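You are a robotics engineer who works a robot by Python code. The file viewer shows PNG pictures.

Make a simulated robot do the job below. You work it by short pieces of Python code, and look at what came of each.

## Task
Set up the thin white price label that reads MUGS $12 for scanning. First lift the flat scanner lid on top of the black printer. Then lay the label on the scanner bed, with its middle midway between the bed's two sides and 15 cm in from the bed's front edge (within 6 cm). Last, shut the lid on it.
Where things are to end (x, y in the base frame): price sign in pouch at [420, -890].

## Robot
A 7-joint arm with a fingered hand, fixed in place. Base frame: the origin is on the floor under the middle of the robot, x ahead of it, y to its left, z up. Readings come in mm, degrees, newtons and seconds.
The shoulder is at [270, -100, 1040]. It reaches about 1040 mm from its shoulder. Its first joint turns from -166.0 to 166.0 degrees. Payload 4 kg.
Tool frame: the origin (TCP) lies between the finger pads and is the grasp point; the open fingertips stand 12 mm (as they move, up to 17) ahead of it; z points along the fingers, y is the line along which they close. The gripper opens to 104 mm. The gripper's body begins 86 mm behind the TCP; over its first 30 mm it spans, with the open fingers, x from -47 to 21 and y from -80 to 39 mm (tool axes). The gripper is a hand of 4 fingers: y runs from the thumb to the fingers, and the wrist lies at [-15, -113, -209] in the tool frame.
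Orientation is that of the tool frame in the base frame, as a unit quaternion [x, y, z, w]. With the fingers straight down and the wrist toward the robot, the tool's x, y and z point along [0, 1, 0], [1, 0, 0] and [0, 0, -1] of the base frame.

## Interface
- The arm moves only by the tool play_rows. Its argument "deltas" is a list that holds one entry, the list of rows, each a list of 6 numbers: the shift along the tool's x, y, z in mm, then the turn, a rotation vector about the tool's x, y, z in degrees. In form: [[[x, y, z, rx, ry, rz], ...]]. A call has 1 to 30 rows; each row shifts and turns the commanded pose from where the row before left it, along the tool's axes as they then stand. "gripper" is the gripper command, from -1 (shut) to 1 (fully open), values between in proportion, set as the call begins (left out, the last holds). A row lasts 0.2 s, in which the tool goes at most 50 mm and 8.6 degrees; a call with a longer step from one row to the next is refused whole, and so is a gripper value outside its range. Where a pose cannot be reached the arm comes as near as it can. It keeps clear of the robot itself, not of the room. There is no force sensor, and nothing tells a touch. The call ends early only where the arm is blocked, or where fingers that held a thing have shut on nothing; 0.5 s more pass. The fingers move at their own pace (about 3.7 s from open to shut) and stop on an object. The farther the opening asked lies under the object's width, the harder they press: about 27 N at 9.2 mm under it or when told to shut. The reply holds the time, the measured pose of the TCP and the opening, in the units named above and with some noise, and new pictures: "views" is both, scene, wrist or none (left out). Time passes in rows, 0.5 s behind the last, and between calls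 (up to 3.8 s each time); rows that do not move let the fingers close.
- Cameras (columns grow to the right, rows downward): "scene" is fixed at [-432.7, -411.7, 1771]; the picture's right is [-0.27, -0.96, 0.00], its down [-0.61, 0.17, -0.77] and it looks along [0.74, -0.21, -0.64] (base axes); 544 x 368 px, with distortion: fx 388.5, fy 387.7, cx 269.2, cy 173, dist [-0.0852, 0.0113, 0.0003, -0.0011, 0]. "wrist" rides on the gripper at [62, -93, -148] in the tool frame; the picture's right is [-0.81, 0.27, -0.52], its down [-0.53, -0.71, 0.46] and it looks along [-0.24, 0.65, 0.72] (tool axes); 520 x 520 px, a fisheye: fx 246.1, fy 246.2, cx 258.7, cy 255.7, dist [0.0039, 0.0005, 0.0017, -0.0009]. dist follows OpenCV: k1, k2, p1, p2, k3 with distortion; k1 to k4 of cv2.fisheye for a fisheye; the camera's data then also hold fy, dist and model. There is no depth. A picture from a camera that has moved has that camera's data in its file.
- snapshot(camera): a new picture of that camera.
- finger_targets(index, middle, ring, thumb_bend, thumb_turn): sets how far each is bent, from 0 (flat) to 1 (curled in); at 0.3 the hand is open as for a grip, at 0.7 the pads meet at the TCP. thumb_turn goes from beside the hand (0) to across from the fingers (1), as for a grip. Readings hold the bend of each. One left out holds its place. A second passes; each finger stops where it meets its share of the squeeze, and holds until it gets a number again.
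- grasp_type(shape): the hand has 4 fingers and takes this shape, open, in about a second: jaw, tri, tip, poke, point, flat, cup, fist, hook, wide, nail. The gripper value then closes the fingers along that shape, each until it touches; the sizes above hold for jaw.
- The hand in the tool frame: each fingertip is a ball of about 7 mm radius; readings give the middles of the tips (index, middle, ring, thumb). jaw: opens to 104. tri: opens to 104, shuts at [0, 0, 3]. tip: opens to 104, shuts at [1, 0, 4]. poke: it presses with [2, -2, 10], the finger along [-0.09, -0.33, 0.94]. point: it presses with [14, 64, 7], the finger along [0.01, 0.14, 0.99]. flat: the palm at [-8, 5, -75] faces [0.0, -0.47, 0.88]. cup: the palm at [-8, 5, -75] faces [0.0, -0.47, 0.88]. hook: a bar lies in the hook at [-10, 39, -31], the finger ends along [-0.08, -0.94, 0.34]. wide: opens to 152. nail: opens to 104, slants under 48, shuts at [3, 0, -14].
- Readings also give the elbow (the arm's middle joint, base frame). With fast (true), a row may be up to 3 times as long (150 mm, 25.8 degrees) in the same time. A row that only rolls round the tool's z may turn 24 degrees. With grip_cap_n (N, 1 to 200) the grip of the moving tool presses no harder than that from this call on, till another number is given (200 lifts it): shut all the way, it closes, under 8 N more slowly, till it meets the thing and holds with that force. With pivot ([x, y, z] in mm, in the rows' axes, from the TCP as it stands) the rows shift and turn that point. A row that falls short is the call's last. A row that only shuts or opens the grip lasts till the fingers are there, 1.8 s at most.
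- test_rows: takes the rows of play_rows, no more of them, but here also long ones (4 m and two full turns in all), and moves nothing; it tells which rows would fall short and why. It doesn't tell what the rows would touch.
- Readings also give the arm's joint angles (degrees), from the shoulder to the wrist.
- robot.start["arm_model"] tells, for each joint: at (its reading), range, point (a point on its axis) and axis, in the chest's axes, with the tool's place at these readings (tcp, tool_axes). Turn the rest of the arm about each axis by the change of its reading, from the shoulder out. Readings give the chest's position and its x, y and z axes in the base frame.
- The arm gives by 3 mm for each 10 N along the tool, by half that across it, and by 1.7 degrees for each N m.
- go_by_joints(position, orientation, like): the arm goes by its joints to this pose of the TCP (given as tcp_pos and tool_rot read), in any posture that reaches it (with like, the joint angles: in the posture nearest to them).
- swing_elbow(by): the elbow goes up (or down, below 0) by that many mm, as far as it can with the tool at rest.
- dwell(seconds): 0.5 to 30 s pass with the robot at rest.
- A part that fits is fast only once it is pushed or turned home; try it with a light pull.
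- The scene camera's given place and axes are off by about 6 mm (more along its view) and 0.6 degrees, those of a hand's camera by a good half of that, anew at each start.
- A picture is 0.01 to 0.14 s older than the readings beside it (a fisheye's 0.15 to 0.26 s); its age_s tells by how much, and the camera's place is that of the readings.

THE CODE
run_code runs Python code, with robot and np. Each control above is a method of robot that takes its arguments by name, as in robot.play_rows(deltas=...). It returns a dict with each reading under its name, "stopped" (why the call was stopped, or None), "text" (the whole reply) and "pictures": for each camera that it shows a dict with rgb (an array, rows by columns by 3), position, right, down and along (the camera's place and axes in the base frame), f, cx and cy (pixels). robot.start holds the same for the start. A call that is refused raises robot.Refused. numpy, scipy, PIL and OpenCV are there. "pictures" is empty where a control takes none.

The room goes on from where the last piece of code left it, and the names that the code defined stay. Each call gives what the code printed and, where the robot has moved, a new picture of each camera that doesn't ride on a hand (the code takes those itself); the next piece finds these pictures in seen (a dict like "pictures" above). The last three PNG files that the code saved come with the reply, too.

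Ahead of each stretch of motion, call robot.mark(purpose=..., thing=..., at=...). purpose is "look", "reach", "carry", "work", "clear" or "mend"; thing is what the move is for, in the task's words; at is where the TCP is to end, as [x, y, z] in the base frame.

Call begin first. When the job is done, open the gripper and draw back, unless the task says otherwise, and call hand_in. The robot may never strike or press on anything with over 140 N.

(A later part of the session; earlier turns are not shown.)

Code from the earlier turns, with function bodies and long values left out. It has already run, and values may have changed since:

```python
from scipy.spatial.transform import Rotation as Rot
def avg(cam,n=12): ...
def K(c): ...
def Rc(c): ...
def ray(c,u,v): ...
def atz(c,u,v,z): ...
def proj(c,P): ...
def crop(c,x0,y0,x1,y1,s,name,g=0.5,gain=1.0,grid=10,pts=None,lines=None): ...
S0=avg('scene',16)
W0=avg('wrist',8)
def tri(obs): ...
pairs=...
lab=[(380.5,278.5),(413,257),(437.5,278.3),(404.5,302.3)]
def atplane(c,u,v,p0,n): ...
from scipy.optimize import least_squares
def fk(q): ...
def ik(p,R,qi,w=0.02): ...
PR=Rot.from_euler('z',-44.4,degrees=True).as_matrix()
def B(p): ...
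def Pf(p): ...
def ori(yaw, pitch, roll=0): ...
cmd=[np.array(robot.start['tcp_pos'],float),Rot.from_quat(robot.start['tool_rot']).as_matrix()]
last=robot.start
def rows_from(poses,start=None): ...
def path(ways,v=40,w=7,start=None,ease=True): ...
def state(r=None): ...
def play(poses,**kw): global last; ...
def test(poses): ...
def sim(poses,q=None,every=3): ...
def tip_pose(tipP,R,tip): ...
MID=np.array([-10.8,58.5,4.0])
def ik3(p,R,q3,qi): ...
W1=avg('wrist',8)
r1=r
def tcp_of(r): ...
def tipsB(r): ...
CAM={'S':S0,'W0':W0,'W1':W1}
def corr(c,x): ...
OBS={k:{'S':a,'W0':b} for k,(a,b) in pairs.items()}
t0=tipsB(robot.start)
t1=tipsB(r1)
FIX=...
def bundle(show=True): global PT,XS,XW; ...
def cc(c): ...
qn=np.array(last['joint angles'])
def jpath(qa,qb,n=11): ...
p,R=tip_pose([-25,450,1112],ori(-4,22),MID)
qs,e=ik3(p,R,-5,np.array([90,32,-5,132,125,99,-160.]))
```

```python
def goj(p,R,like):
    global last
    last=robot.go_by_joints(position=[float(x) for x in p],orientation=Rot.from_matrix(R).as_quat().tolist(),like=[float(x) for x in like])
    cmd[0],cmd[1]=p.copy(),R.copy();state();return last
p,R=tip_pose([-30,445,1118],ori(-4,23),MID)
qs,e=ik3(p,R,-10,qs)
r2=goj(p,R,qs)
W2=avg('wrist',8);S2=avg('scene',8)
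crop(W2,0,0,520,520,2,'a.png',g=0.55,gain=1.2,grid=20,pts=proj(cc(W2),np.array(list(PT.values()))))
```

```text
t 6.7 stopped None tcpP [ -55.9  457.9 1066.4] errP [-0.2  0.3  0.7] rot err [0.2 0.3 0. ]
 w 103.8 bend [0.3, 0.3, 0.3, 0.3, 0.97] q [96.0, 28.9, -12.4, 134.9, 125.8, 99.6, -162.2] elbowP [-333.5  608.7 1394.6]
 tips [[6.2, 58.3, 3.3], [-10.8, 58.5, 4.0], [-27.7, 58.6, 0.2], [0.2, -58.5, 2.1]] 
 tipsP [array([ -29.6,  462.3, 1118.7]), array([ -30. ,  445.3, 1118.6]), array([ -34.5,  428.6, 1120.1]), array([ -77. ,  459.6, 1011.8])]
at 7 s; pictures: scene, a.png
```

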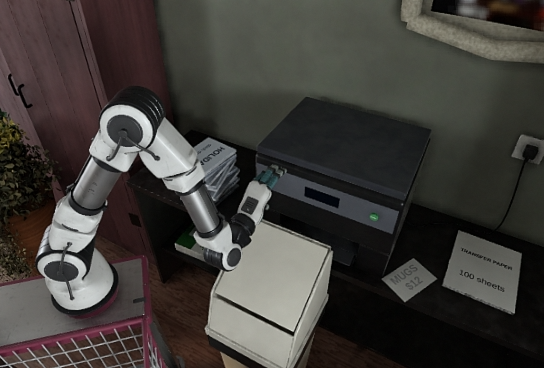

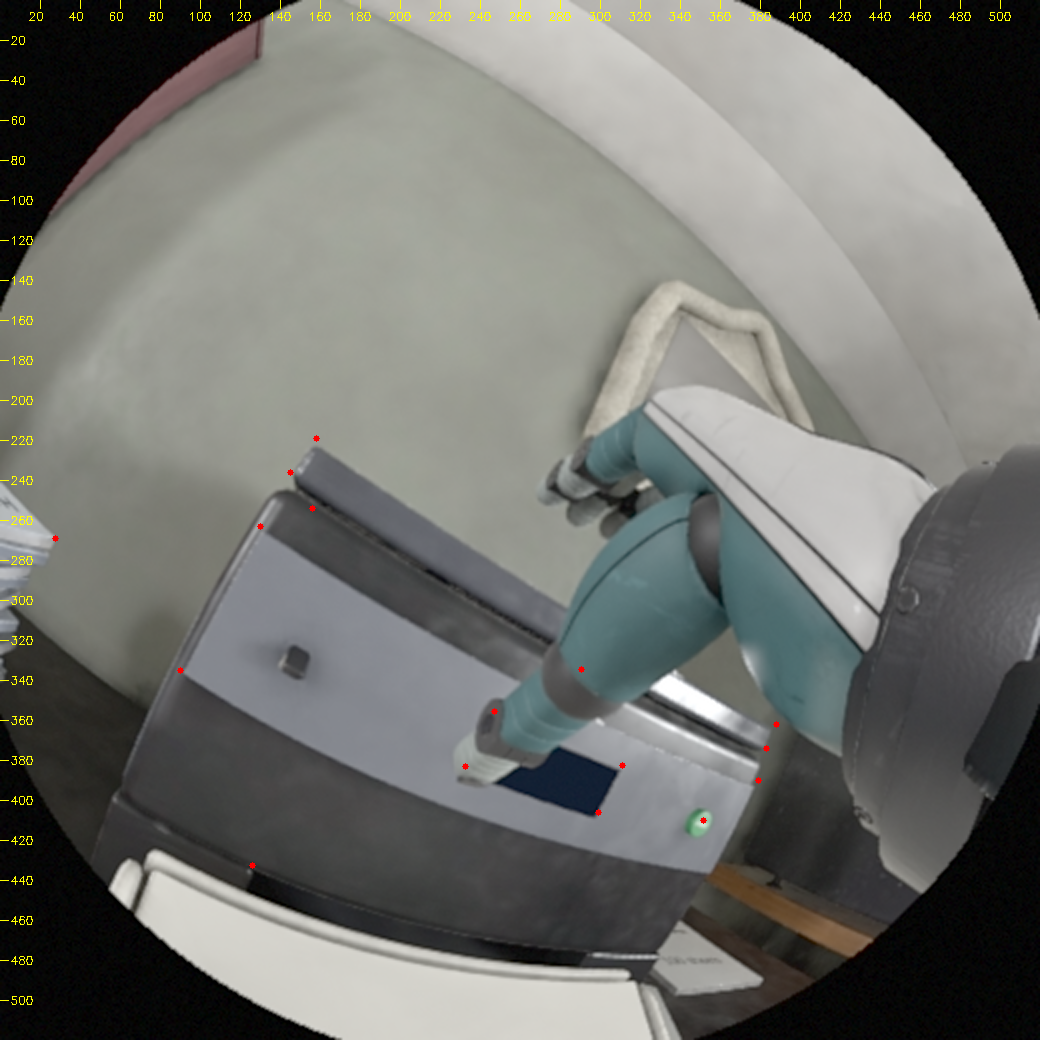

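```python
crop(W2,80,210,230,350,8,'a.png',g=0.55,gain=1.5)
crop(W2,280,325,400,520,6,'b.png',g=0.55,gain=1.3)
crop(W2,40,380,180,480,8,'c.png',g=0.6,gain=1.2)
```

```text
at 7 s; pictures: a.png, b.png, c.png
```

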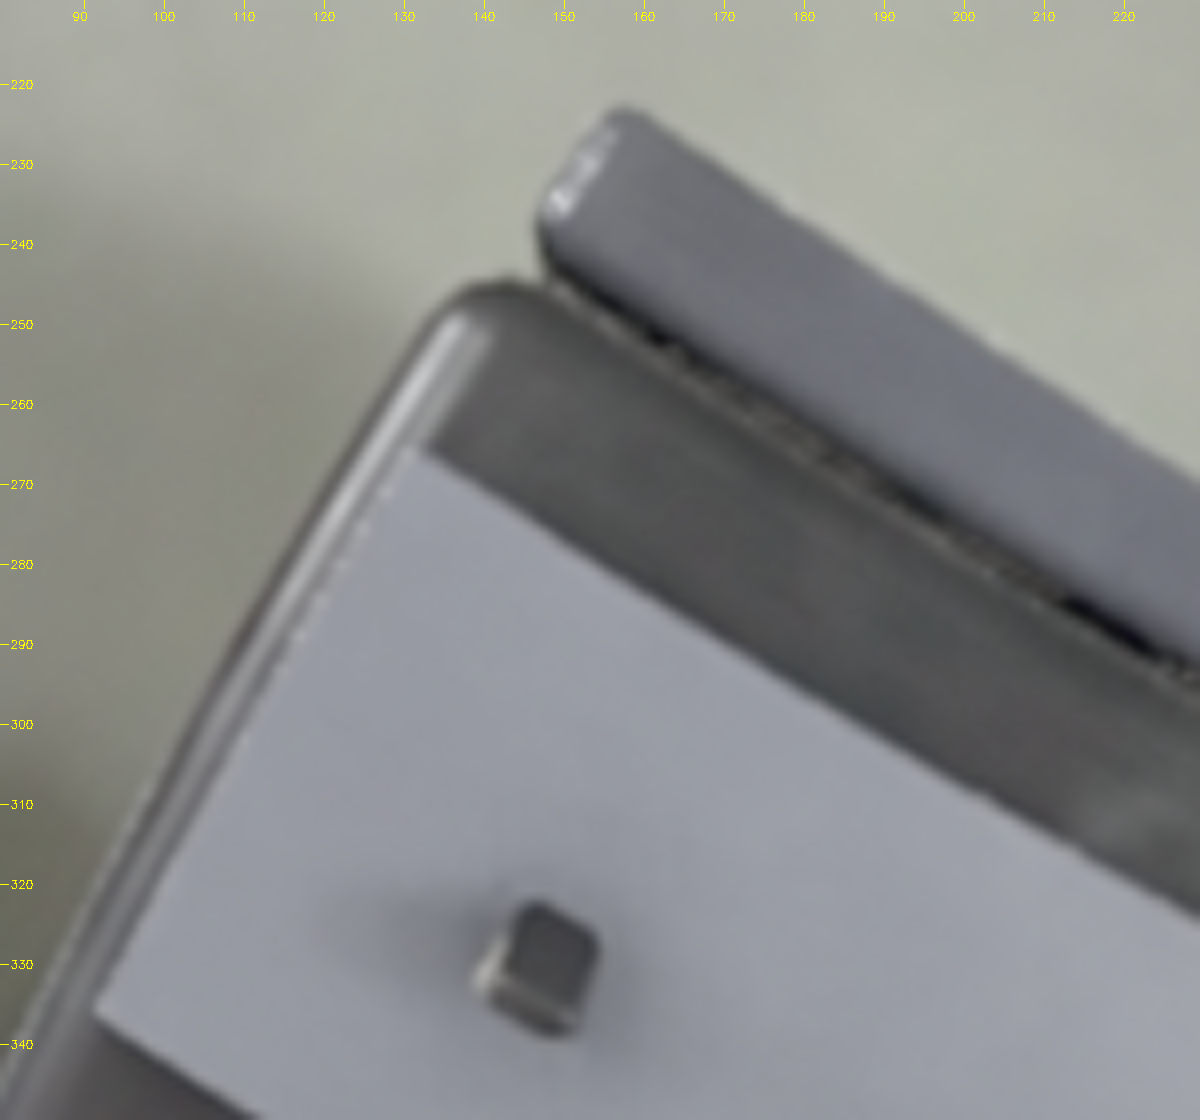

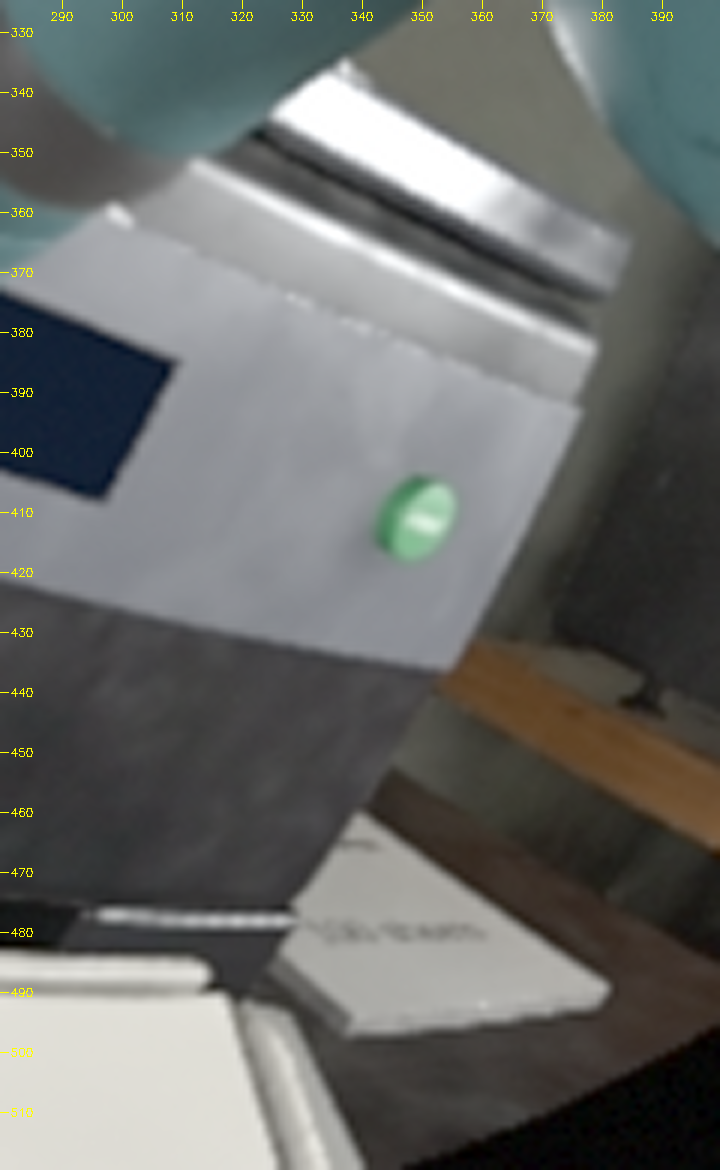

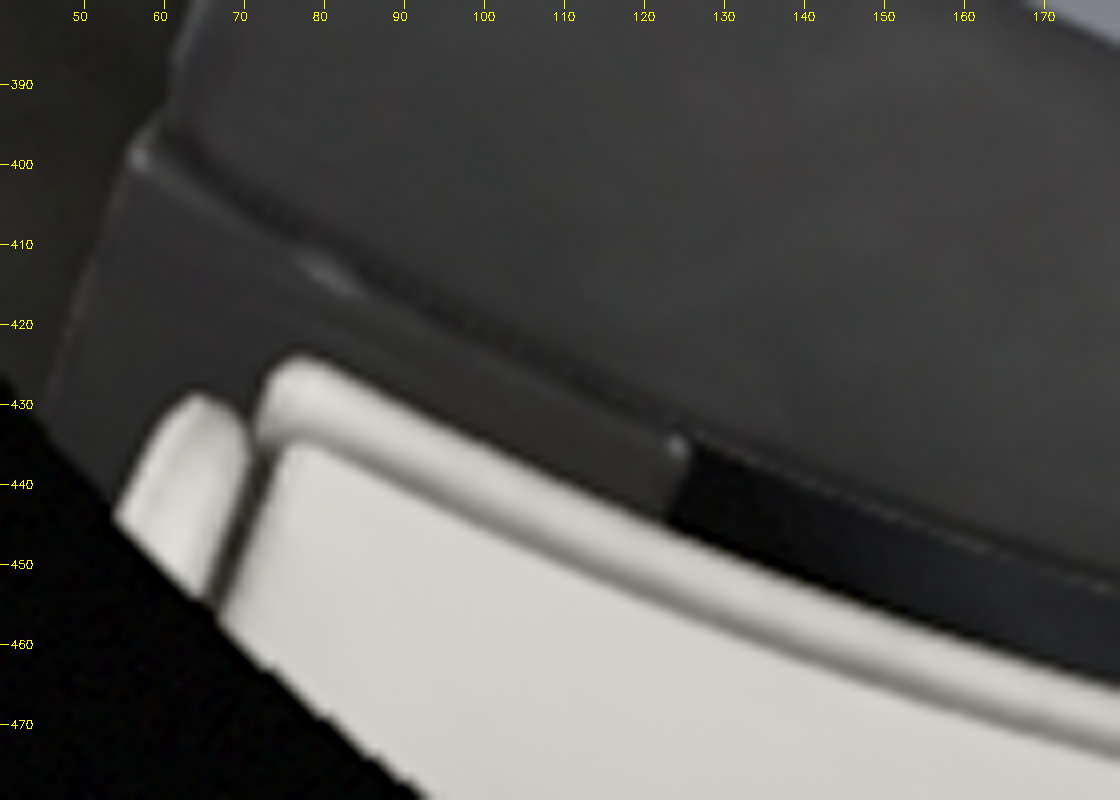

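```python
CAM['W2']=W2
for k,uv in {'lidFLtop':(156.8,221.5),'lidFLbot':(145.8,239),'panTL':(130.8,264.8),'panBL':(90.8,336),'dTR':(309.3,384.7),'dBR':(297,408),'btn':(350,411.6),'panTR':(376.8,392.5),'lidFRtop':(385.5,364.5),'lidFRbot':(381,375),'slotTL':(125.8,435)}.items(): OBS[k]['W2']=uv
OBS['panBR']={'S':(392.2,234),'W2':(355,436.5)}
OBS['binL']={'S':(250.8,214.4),'W2':(75,423.8)}
OBS['binR']={'S':(330.5,246),'W2':(315,485)}
OBS['flapL']={'S':(250.8,217.5),'W2':(75.5,434.5)}
OBS['flapR']={'S':(328,249.5),'W2':(317,490.3)}
OBS['papFL']={'S':(441.8,283.5),'W2':(338,494.3),'W1':(349,505)}
OBS['papFR']={'S':(514.7,312),'W2':(381.7,489),'W1':(383.5,501.5)}
bundle()
c=cc(W2)
for nm,uv in {'lidtop':(220,263),'lidlowedge':(211,281),'dark':(210,284),'bodytop':(208.5,286.5)}.items():
    print(nm,Pf(atplane(c,*uv,B([58,0,0]),PR[:,0])))
print(Pf(c['position']))
```

```text
XS [2.12, 0.93, -0.21, -0.18, -0.31, 0.0] XW [-2.33, 2.18, 3.67, -0.36, 0.35, 0.06] cost 21.49838538644098
shelfFL [  24.9 1179.   731.5] [('S', 1.1), ('W0', 1.9)]
shelfBL [ 463.4 1171.4  737.7] [('S', 0.1), ('W0', 0.1)]
cd1 [232.3 883.9 926.1] [('S', 0.1), ('W0', 0.0), ('W1', 0.1)]
cd2 [216.3 744.3 922.8] [('S', 0.4), ('W0', 0.3), ('W1', 0.6)]
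cd3 [ 24.6 769.1 920.6] [('S', 0.4), ('W0', 0.5)]
cd4 [ 45.6 909.  922.9] [('S', 0.1), ('W0', 0.1)]
lidBLtop [ 413.   561.8 1097.9] [('S', 0.2), ('W0', 1.7), ('W1', 1.5)]
lidBRtop [ 410.9  117.  1098.5] [('S', 0.2), ('W1', 0.5)]
lidFRtop [  58.3  118.4 1096.9] [('S', 0.1), ('W1', 0.9), ('W2', 0.5)]
lidFLtop [  61.4  565.6 1097.4] [('S', 0.3), ('W1', 0.5), ('W2', 0.7)]
lidFLbot [  62.7  565.9 1073.5] [('S', 0.3), ('W1', 0.2), ('W2', 0.3)]
lidFRbot [  58.9  118.4 1074.3] [('S', 0.1), ('W1', 0.4), ('W2', 0.4)]
panTL [  55.1  563.4 1040.3] [('S', 0.4), ('W1', 0.2), ('W2', 0.2)]
panBL [ 53.5 563.6 950.5] [('S', 0.3), ('W1', 0.2), ('W2', 0.2)]
panTR [  49.8  122.6 1041.7] [('S', 0.2), ('W1', 0.6), ('W2', 0.5)]
dTL [  50.4  397.3 1015.4] [('S', 0.1), ('W1', 0.1)]
dTR [  50.4  288.4 1014.6] [('S', 0.2), ('W1', 0.4), ('W2', 0.3)]
dBR [ 50.4 288.6 976.6] [('S', 0.3), ('W1', 0.7), ('W2', 0.3)]
dBL [ 50.7 397.1 977.1] [('S', 0.1), ('W1', 0.1)]
btn [ 43.9 182.4 994.9] [('S', 0.0), ('W1', 0.1), ('W2', 0.1)]
slotTL [ 57.9 480.  854.6] [('S', 0.3), ('W1', 0.2), ('W2', 0.3)]
panBR [ 50.6 121.3 949.9] [('S', 0.0), ('W2', 0.1)]
binL [-30.2 537.7 899.4] [('S', 0.1), ('W2', 0.0)]
binR [-32.8 270.3 900.7] [('S', 0.4), ('W2', 0.3)]
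flapL [-36.9 534.  894.1] [('S', 0.1), ('W2', 0.0)]
flapR [-42.9 273.3 898.1] [('S', 0.5), ('W2', 0.4)]
papFL [116.4 -64.7 750.9] [('S', 0.2), ('W2', 0.8), ('W1', 1.9)]
papFR [ 108.6 -283.2  753.9] [('S', 0.3), ('W2', 0.5), ('W1', 0.6)]
lidtop [  58.   479.2 1096.8]
lidlowedge [  58.   477.7 1073.5]
dark [  58.   476.9 1069.9]
bodytop [  58.   477.  1066.6]
[-216.1  532.4 1037.1]
at 7 s; pictures: none, as the robot has not moved
```

```python
Rl=ori(-3,19)
ps=path([tip_pose([10,447,1094],ori(-3.5,20.5),MID),tip_pose([44,448,1084],Rl,MID)],v=22,ease=False)
ps+=[tip_pose([x,448,1084],Rl,MID) for x in (49,53,56)]
r3=play(ps)
W3=avg('wrist',6)
crop(W3,100,130,400,430,4,'a.png',g=0.55,gain=1.2,grid=20)
```

```text
t 8.6 stopped None tcpP [  27.9  459.2 1030.9] errP [-5.9 -0.8  0.9] rot err [-1.1 -0.6 -0. ]
 w 102.2 bend [0.3, 0.31, 0.3, 0.3, 0.97] q [90.9, 39.4, -6.6, 126.3, 136.1, 102.1, -166.4] elbowP [-271.8  580.9 1342.6]
 tips [[6.2, 58.3, 3.3], [-11.3, 57.8, 2.9], [-27.7, 58.6, 0.2], [0.2, -58.5, 2.1]] 
 tipsP [array([  49.2,  464.3, 1085.4]), array([  47.6,  446.9, 1085.1]), array([  44.3,  430.6, 1086.7]), array([ 12. , 460.2, 974.6])]
at 9 s; pictures: scene, a.png
```

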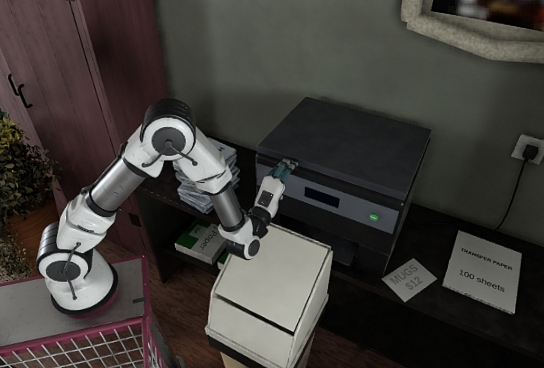

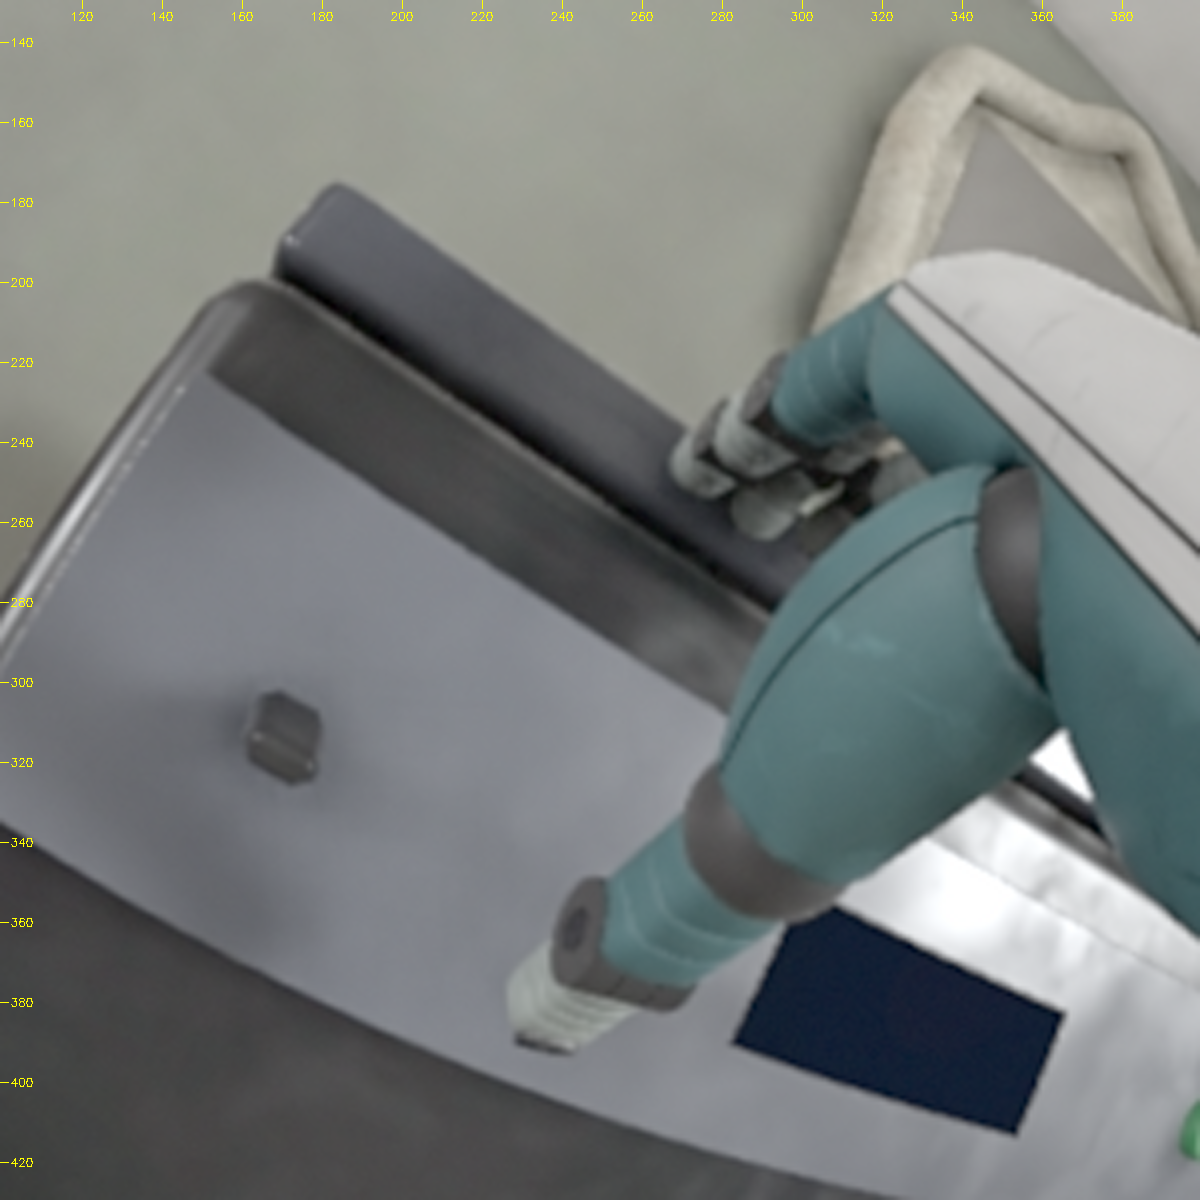

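```python
HX,HZ=408.,1078.
def lidpt(th,rad,h,Y):
    t=np.radians(th);return [HX-rad*np.cos(t)+h*np.sin(t),Y,HZ+rad*np.sin(t)+h*np.cos(t)]
robot.mark(purpose='work',thing='scanner lid',at=B([330,450,1370]).round().tolist())
ps=[tip_pose(lidpt(th,352,6,448),ori(-3,19-0.2*th),MID) for th in (0.4,1.1,2,3.2,4.5,6,7.2,8)]
r4=play(ps)
W4=avg('wrist',6)
crop(W4,60,130,400,430,4,'a.png',g=0.55,gain=1.2,grid=20)
```

```text
t 10.7 stopped None tcpP [  34.9  459.1 1079.2] errP [-4.6 -0.8  0.9] rot err [-1.3 -0.2  0. ]
 w 99.4 bend [0.3, 0.25, 0.3, 0.28, 0.97] q [91.2, 34.2, -5.4, 125.8, 137.0, 98.9, -163.1] elbowP [-291.1  595.6 1369.7]
 tips [[6.2, 58.3, 3.3], [-12.0, 67.9, 2.1], [-27.7, 58.6, 0.2], [0.2, -58.5, 2.1]] 
 tipsP [array([  54.6,  464.3, 1134.3]), array([  55. ,  446. , 1143.9]), array([  49.7,  430.6, 1135.5]), array([  20.8,  460.1, 1022.4])]
at 11 s; pictures: scene, a.png
```

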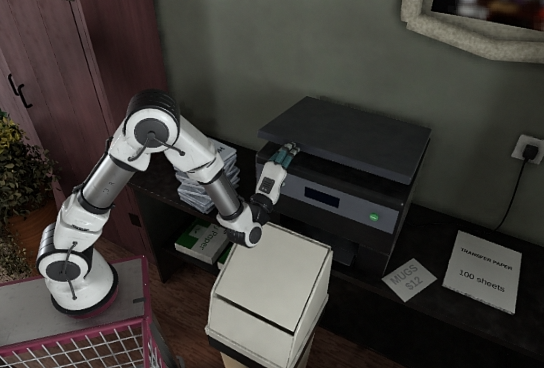

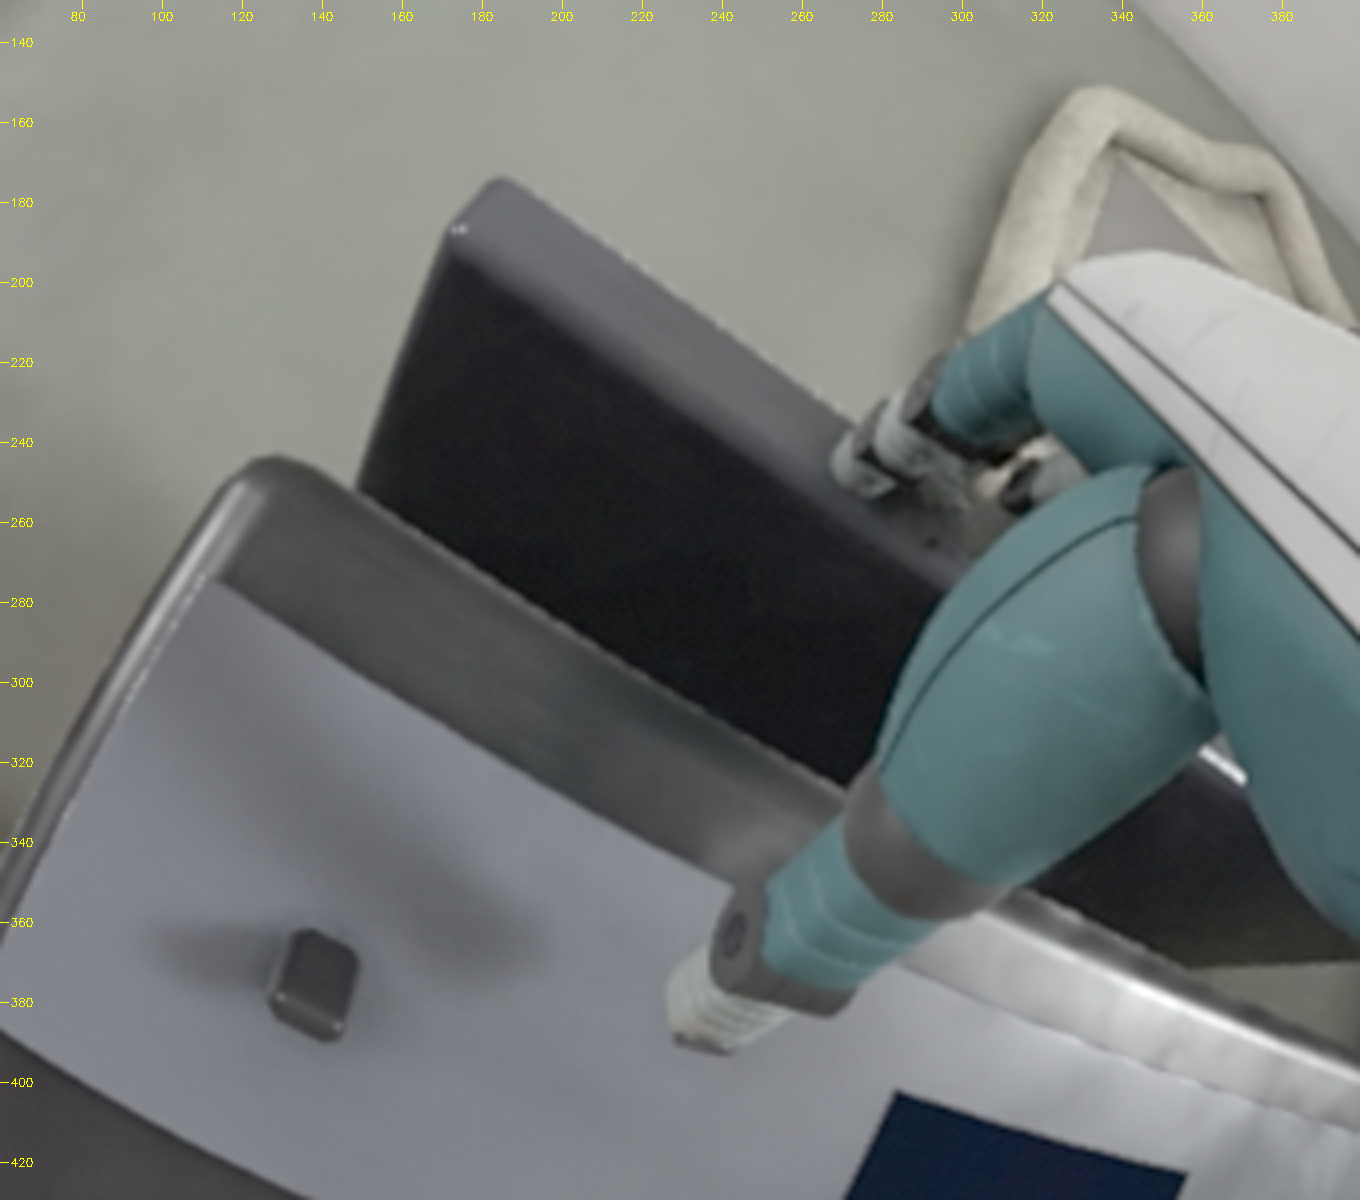

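```python
ps=[tip_pose(lidpt(th,352,6,448),ori(-3,np.interp(th,[8,17,22],[17.4,15.5,12.5])),MID) for th in (8.8,10.2,12,14,16,18,19.8,21.2,22)]
r5=play(ps)
W5=avg('wrist',6);S5=avg('scene',8)
crop(W5,60,130,400,430,4,'a.png',g=0.55,gain=1.2,grid=20)
crop(S5,240,70,450,230,6,'b.png',g=0.55,gain=1.5)
```

```text
t 12.8 stopped None tcpP [  67.6  458.7 1160.8] errP [-0.3 -1.   1.6] rot err [ 0.2  0.  -0.2]
 w 103.8 bend [0.3, 0.3, 0.3, 0.29, 0.97] q [88.6, 27.5, -4.6, 121.2, 140.7, 92.3, -157.1] elbowP [-310.   637.6 1399.9]
 tips [[6.2, 58.9, 3.5], [-10.4, 60.3, 3.4], [-27.7, 58.6, 0.2], [-0.2, -60.0, 1.4]] 
 tipsP [array([  84.3,  464.2, 1217.5]), array([  83.6,  447.6, 1218.9]), array([  79.3,  430.5, 1218. ]), array([  55.8,  458.9, 1102. ])]
at 13 s; pictures: scene, a.png, b.png
```

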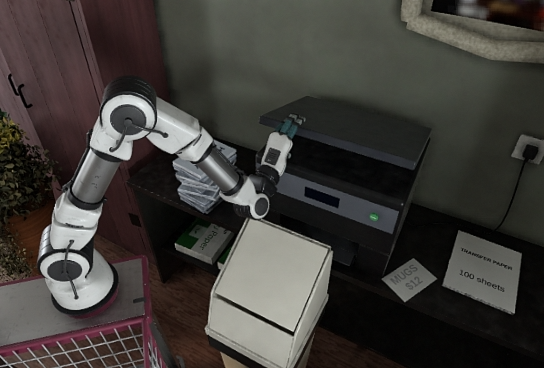

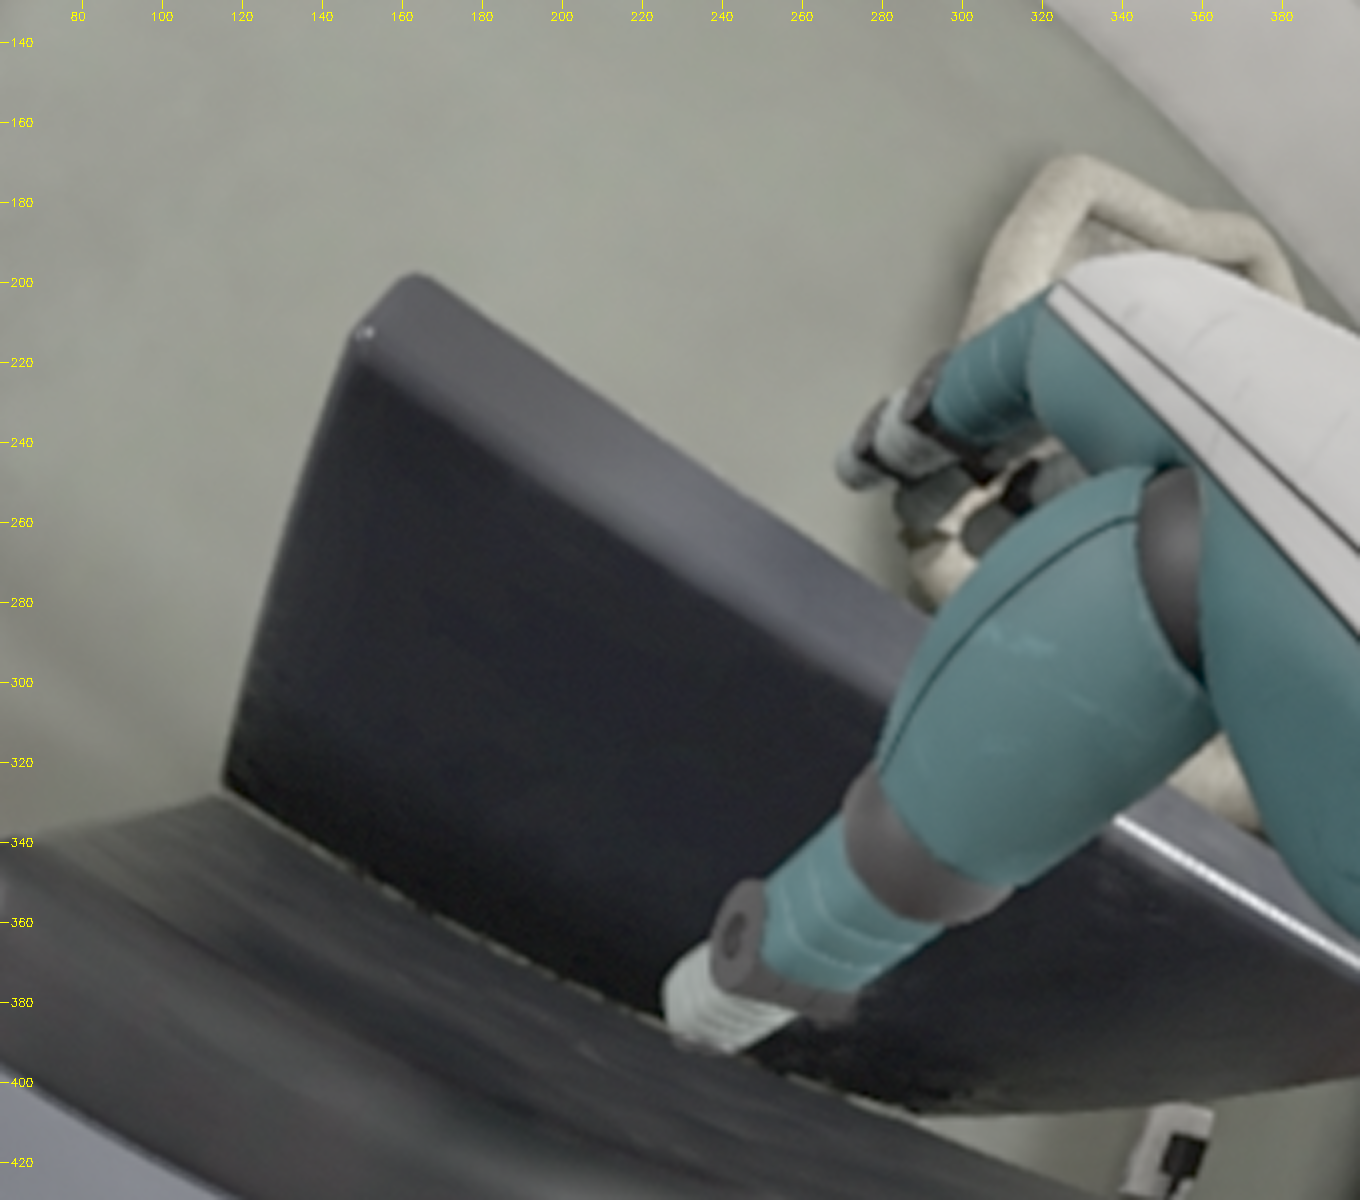

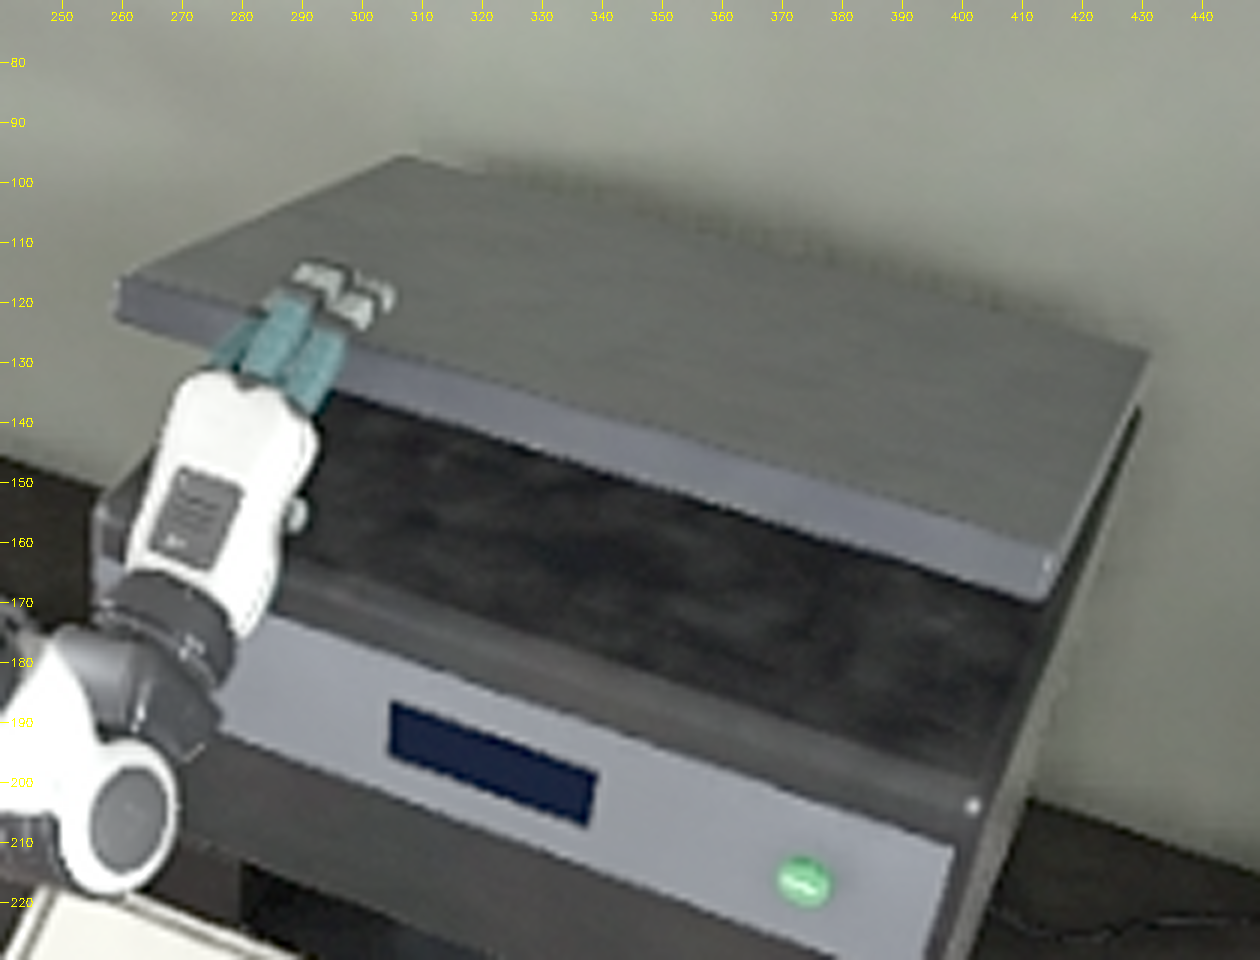

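```python
W5b=avg('wrist',6)
print('diff',np.abs(W5b['rgb']-W5['rgb'])[190:240,140:200].mean(),np.abs(W5b['rgb']-W5['rgb'])[100:150,140:200].mean())
crop(W5b,60,130,400,430,3,'a.png',g=0.55,gain=1.2,grid=20)
for nm,a,b in [('FLtop',(259.3,115.7),(162.8,196)),('FLbot',(258.7,122.8),(146.5,217))]:
    P,e=tri([(cc(S5),*a),(cc(W5),*b)]);print(nm,Pf(P),e)
def atY(c,u,v,Y): return Pf(atplane(cc(c),u,v,B([0,Y,0]),PR[:,1]))
print('FRtop',atY(S5,415,163,118.4),'BRtop',atY(S5,431.5,128.3,117),'BLbot',atY(W5,114.5,326,562))
```

```text
diff 1.2339444444444445 1.94
FLtop [  79.2  564.3 1191.3] [0.5 0.5]
FLbot [  76.   564.  1168.9] [1.3 1.3]
FRtop [  40.2  118.4 1212.8] BRtop [ 434.2  117.  1089.1] BLbot [ 440.6  562.  1078.5]
at 13 s; pictures: a.png
```

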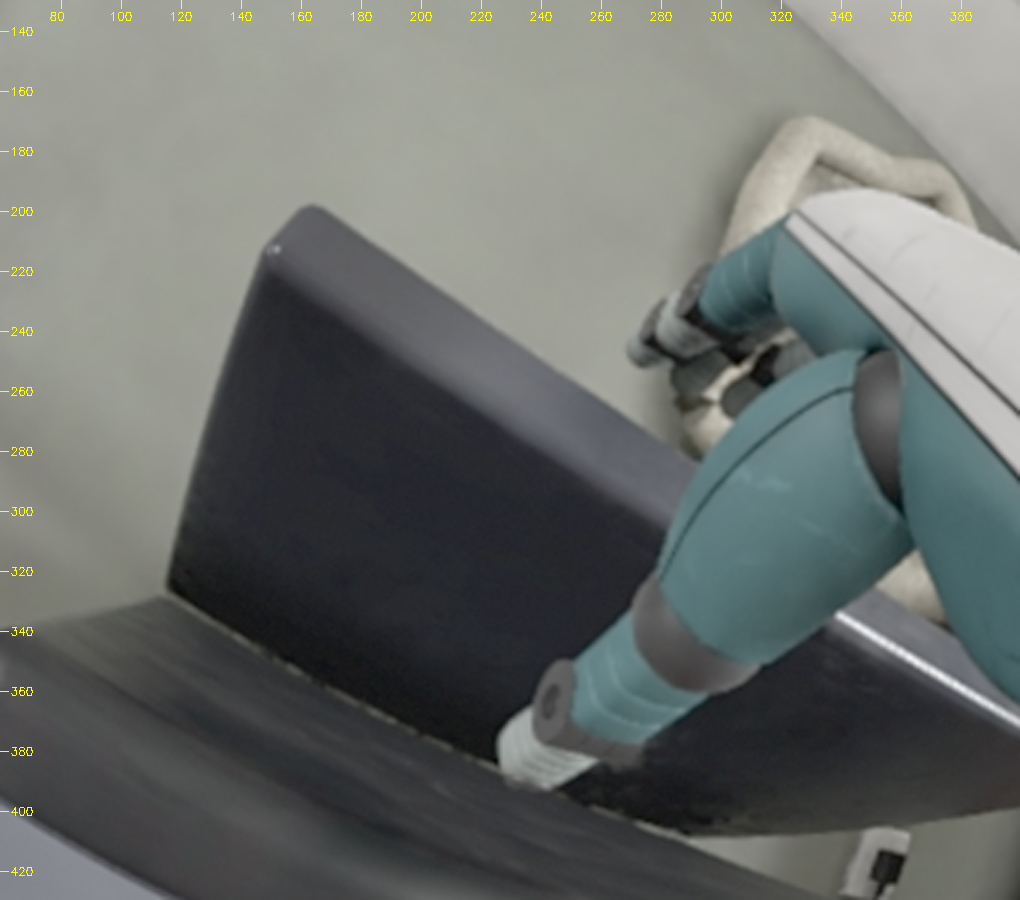

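```python
TH=np.array([0,-36,5.])
def lidpose(th,rad=322,h=-12): return tip_pose(lidpt(th,rad,h,460),ori(np.interp(th,[15,80],[-3,-10]),np.interp(th,[15,50,85],[10,17,17])),TH)
ps=path([lidpose(14.5)],v=7,ease=False)
ps+=[lidpose(t) for t in (15.5,16.6,18,20,22.5,25.5,29,32.5,36,39.5,43,46.5,49.5,52,54,55)]
print(len(ps));test(ps)
r6=play(ps,gripper=0.1)
W6=avg('wrist',6);S6=avg('scene',8)
crop(W6,0,100,440,520,3,'a.png',g=0.55,gain=1.2,grid=20)
crop(S6,220,0,480,230,5,'b.png',g=0.55,gain=1.5)
```

```text
22
every row is in reach
fingertips at the last pose, as now bent (base frame): [[543.0, -840.0, 1426.0], [530.0, -850.0, 1427.0], [515.0, -858.0, 1427.0], [517.0, -815.0, 1313.0]]
t 17.7 stopped None tcpP [ 211.6  458.4 1369.4] errP [-7.6 -0.9 -1.4] rot err [ 1.9 -0.5  0.1]
 w 67.0 bend [0.48, 0.48, 0.48, 0.41, 0.99] q [80.3, 20.6, -0.2, 89.5, 142.1, 47.3, -142.7] elbowP [-321.2  690.1 1421.9]
 tips [[5.3, 35.4, 4.0], [-10.7, 35.9, 3.5], [-27.2, 36.1, 0.3], [-0.6, -49.2, 1.9]] 
 tipsP [array([ 227.4,  461.6, 1401.6]), array([ 225. ,  445.8, 1402.2]), array([ 219.8,  429.9, 1403.5]), array([ 197.4,  459.7, 1322.2])]
at 18 s; pictures: scene, a.png, b.png
```

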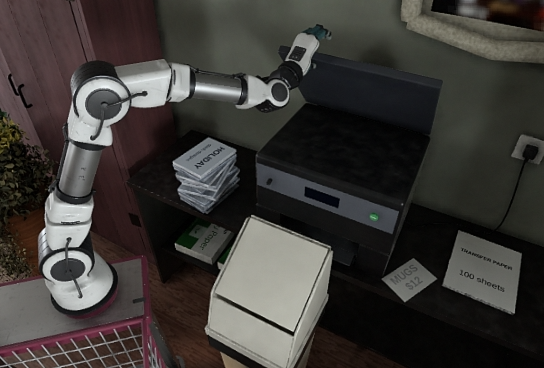

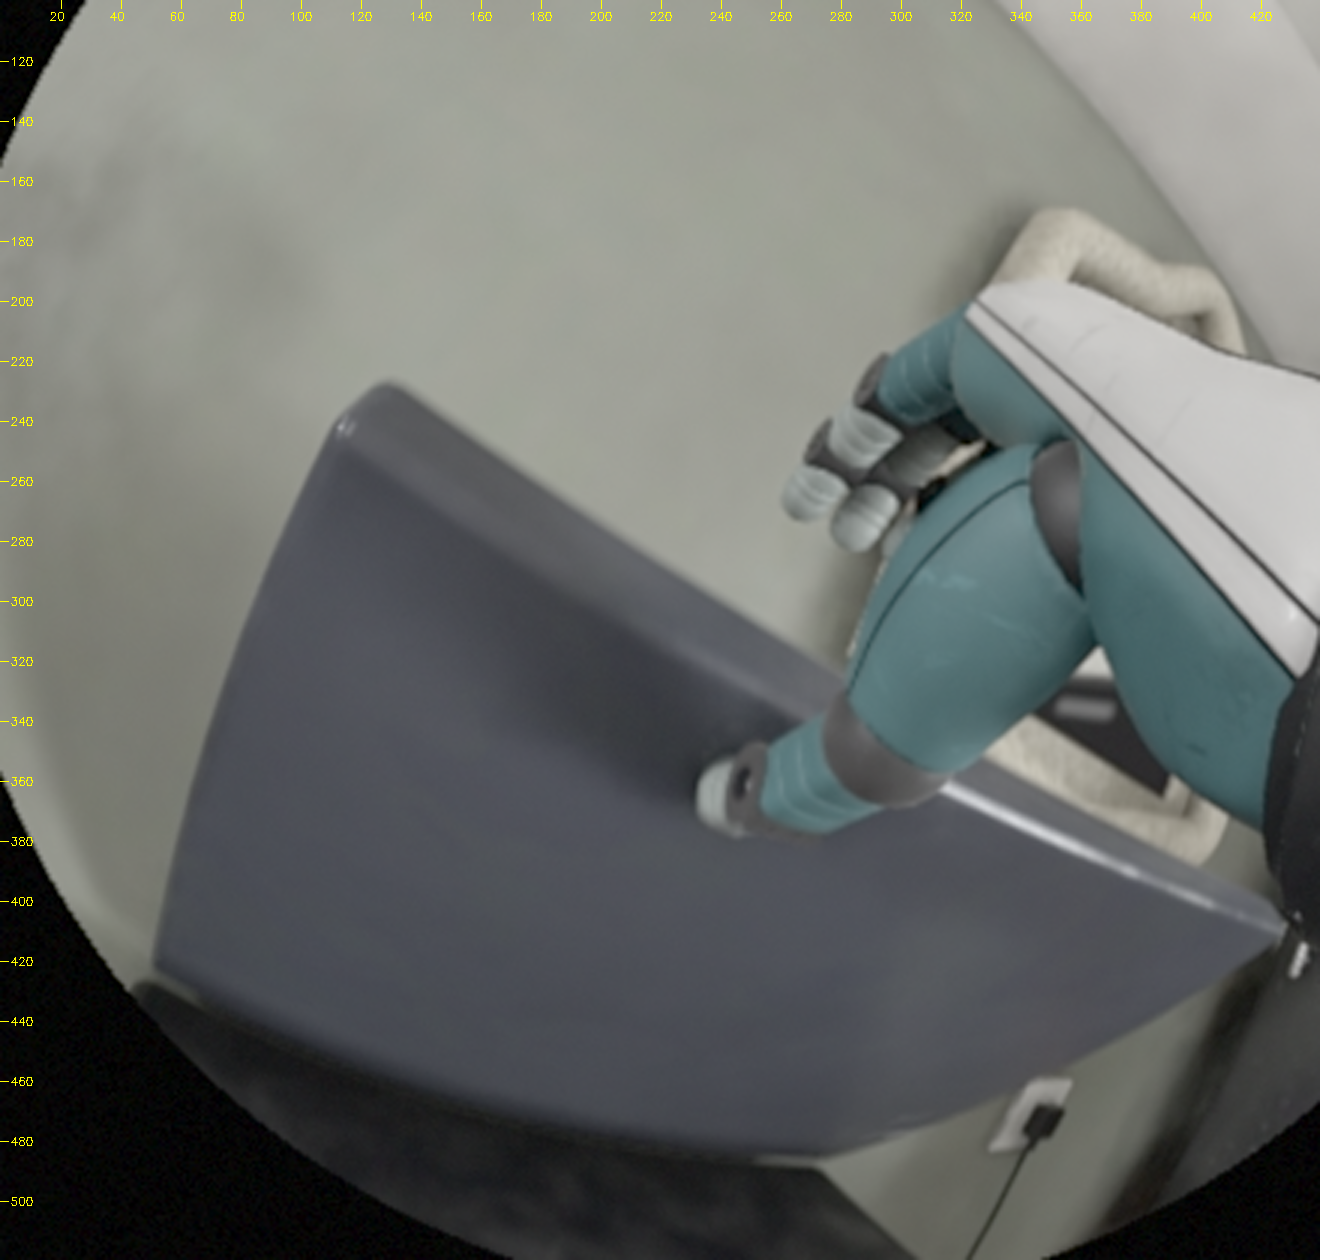

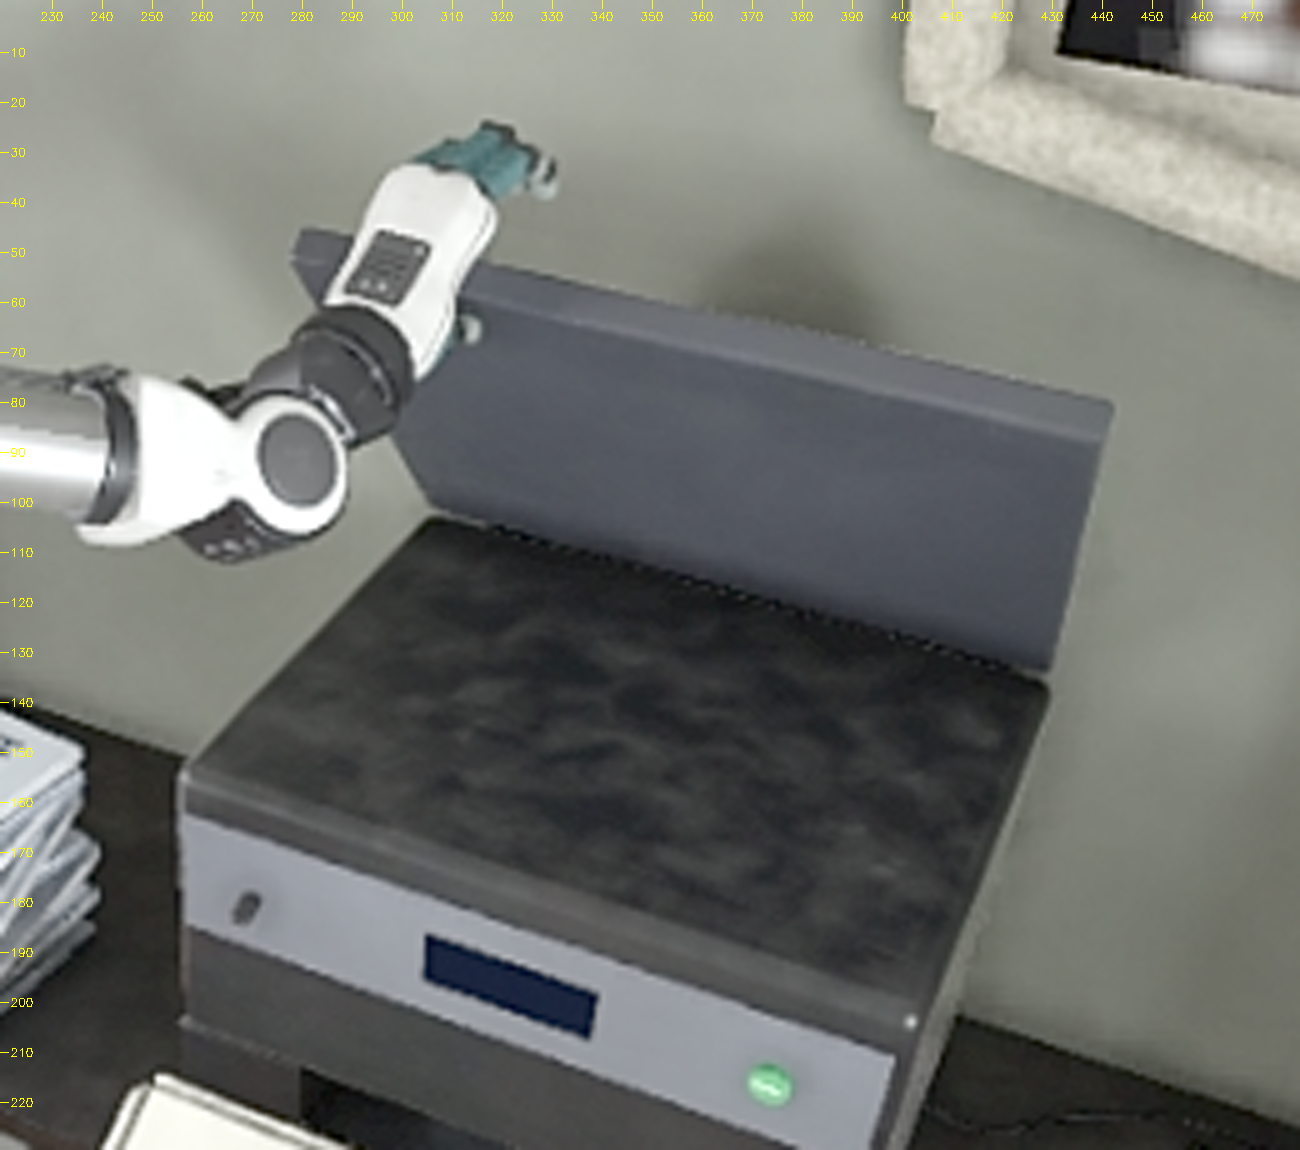

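```python
for nm,a,b in [('FLtop',(279.6,45.2),(128.5,224.5)),('FLbot',(277.8,51.7),(110,242))]:
    P,e=tri([(cc(S6),*a),(cc(W6),*b)]);print(nm,Pf(P),e)
for nm,a,b in [('BLbot',(306,101.3),(49.5,422)),('BRbot',(429.3,134),(274,486)),('FRbot',(440,88),(428,412)),('bedBL',(305.5,102.5),(46,426)),('bedBR',(430,136.5),(274,489)),('frame',(401,20),(281,318))]:
    P,e=tri([(cc(S6),*a),(cc(W6),*b)]);print(nm,Pf(P),e)
for r_ in (r1,r2,r3,r4,r5,r6):
    a,b,_=fk(np.array(r_['joint angles']));p_,R_=tcp_of(r_);print((p_-a)@PR,np.degrees(Rot.from_matrix(b.T@R_).as_rotvec()))
```

```text
FLtop [ 203.5  565.1 1357.5] [1.7 1.7]
FLbot [ 194.4  566.3 1341.4] [1.2 1.2]
BLbot [ 414.6  561.4 1075.3] [1.7 1.7]
BRbot [ 410.6  118.  1076.8] [2.9 2.9]
FRbot [ 182.6  117.6 1342.7] [3.7 3.7]
bedBL [ 412.1  563.4 1068.8] [4. 4.]
bedBR [ 409.7  113.6 1068.7] [3.1 3.1]
frame [ 433.5  285.9 1414.6] [0.7 0.7]
[ 2.2 -0.1 -2.6] [ 0.2 -0.   0. ]
[ 2.3 -3.1 -1.3] [ 0.2  0.  -0.1]
[ 1.3 -2.1 -1.8] [ 0.1 -0.   0. ]
[ 1.8 -1.9 -0.8] [0.  0.1 0. ]
[ 3.1 -3.5 -1.3] [0.1 0.  0.1]
[ 2.6 -0.4 -0.7] [ 0.1 -0.   0.1]
at 18 s; pictures: none, as the robot has not moved
```

```python
def intool(Wc,r,u,v,x):
    p,R=tcp_of(r);P=atplane(cc(Wc),u,v,p+R@[x,0,0],R[:,0]);return R.T@(P-p)
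for nm,uv,xs in [('tip',(235,379),(0,)),('IP',(254,367),(0,4)),('MCP',(289,340),(0,4,8)),('CMC',(345,275),(0,5,10)),('itip',(274,246.5),(6,)),('iDIP',(281,240),(6,)),('iPIP',(297,233),(6,)),('iMCP',(330,222),(6,))]:
    print(nm,[intool(W1,r1,*uv,x) for x in xs])
for z in (735,740,745):
    P=[Pf(atz(cc(S0),*p,z)) for p in lab]
    print(z,[p[:2] for p in P],[round(np.linalg.norm(P[i]-P[(i+1)%4])) for i in range(4)],np.mean(P,0))
    print('  edge',[Pf(atz(cc(S0),*p,z))[:2] for p in [(126.3,181),(184,206),(360,280.5),(416,303.5),(487,332)]],'prFR',Pf(atz(cc(S0),382,276,z)))
print('bin right side',[atY(S0,*p,268) for p in [(332,252),(320,280),(307,310),(296,334),(327,295),(288,368)]])
print('bin left side',[atY(S0,*p,540) for p in [(247,217),(212,290),(207,327)]])
```

```text
tip [array([  0. , -58.5,   1.2])]
IP [array([  0. , -52. , -18.7]), array([  4. , -54.5, -26.8])]
MCP [array([  0. , -40.5, -46.9]), array([  4. , -43.7, -53.1]), array([  8. , -47. , -59.3])]
CMC [array([  0. , -16.2, -81.1]), array([  5. , -22.2, -86.1]), array([ 10. , -28.3, -91.1])]
itip [array([ 6. , 55.1, -0.5])]
iDIP [array([  6. ,  55.7, -10.7])]
iPIP [array([  6. ,  44.8, -35.4])]
iMCP [array([  6. ,  24.9, -72.6])]
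735 [array([ 56.7, 114.6]), array([193.1,  40.8]), array([143.1, -50.7]), array([ 5.9, 24. ])] [155, 104, 156, 104] [ 99.7  32.2 735. ]
  edge [array([  25.3, 1172.3]), array([ 23.4, 869.9]), array([ 18.7, 170.7]), array([18. , -8.6]), array([  17.9, -218.4])] prFR [ 68.4 113.1 735. ]
740 [array([ 52.8, 114.5]), array([188.5,  41. ]), array([138.8, -50.1]), array([ 2.2, 24.3])] [154, 104, 156, 103] [ 95.6  32.4 740. ]
  edge [array([  21.6, 1167. ]), array([ 19.6, 866.1]), array([ 15. , 170.3]), array([14.2, -8.2]), array([  14.2, -216.9])] prFR [ 64.4 112.9 740. ]
745 [array([ 48.8, 114.3]), array([183.9,  41.2]), array([134.4, -49.4]), array([-1.5, 24.6])] [154, 103, 155, 103] [ 91.4  32.7 745. ]
  edge [array([  17.8, 1161.7]), array([ 15.9, 862.3]), array([ 11.2, 169.9]), array([10.5, -7.7]), array([  10.5, -215.5])] prFR [ 60.4 112.8 745. ]
bin right side [array([-12.4, 268. , 854.3]), array([-96.2, 268. , 817.4]), array([-181.9,  268. ,  780.1]), array([-251.5,  268. ,  758.5]), array([ 23.6, 268. , 576.8]), array([-289.1,  268. ,  616.5])]
bin left side [array([-49.1, 540. , 904.1]), array([-257.7,  540. ,  784.5]), array([-307.6,  540. ,  648.5])]
at 18 s; pictures: none, as the robot has not moved
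```

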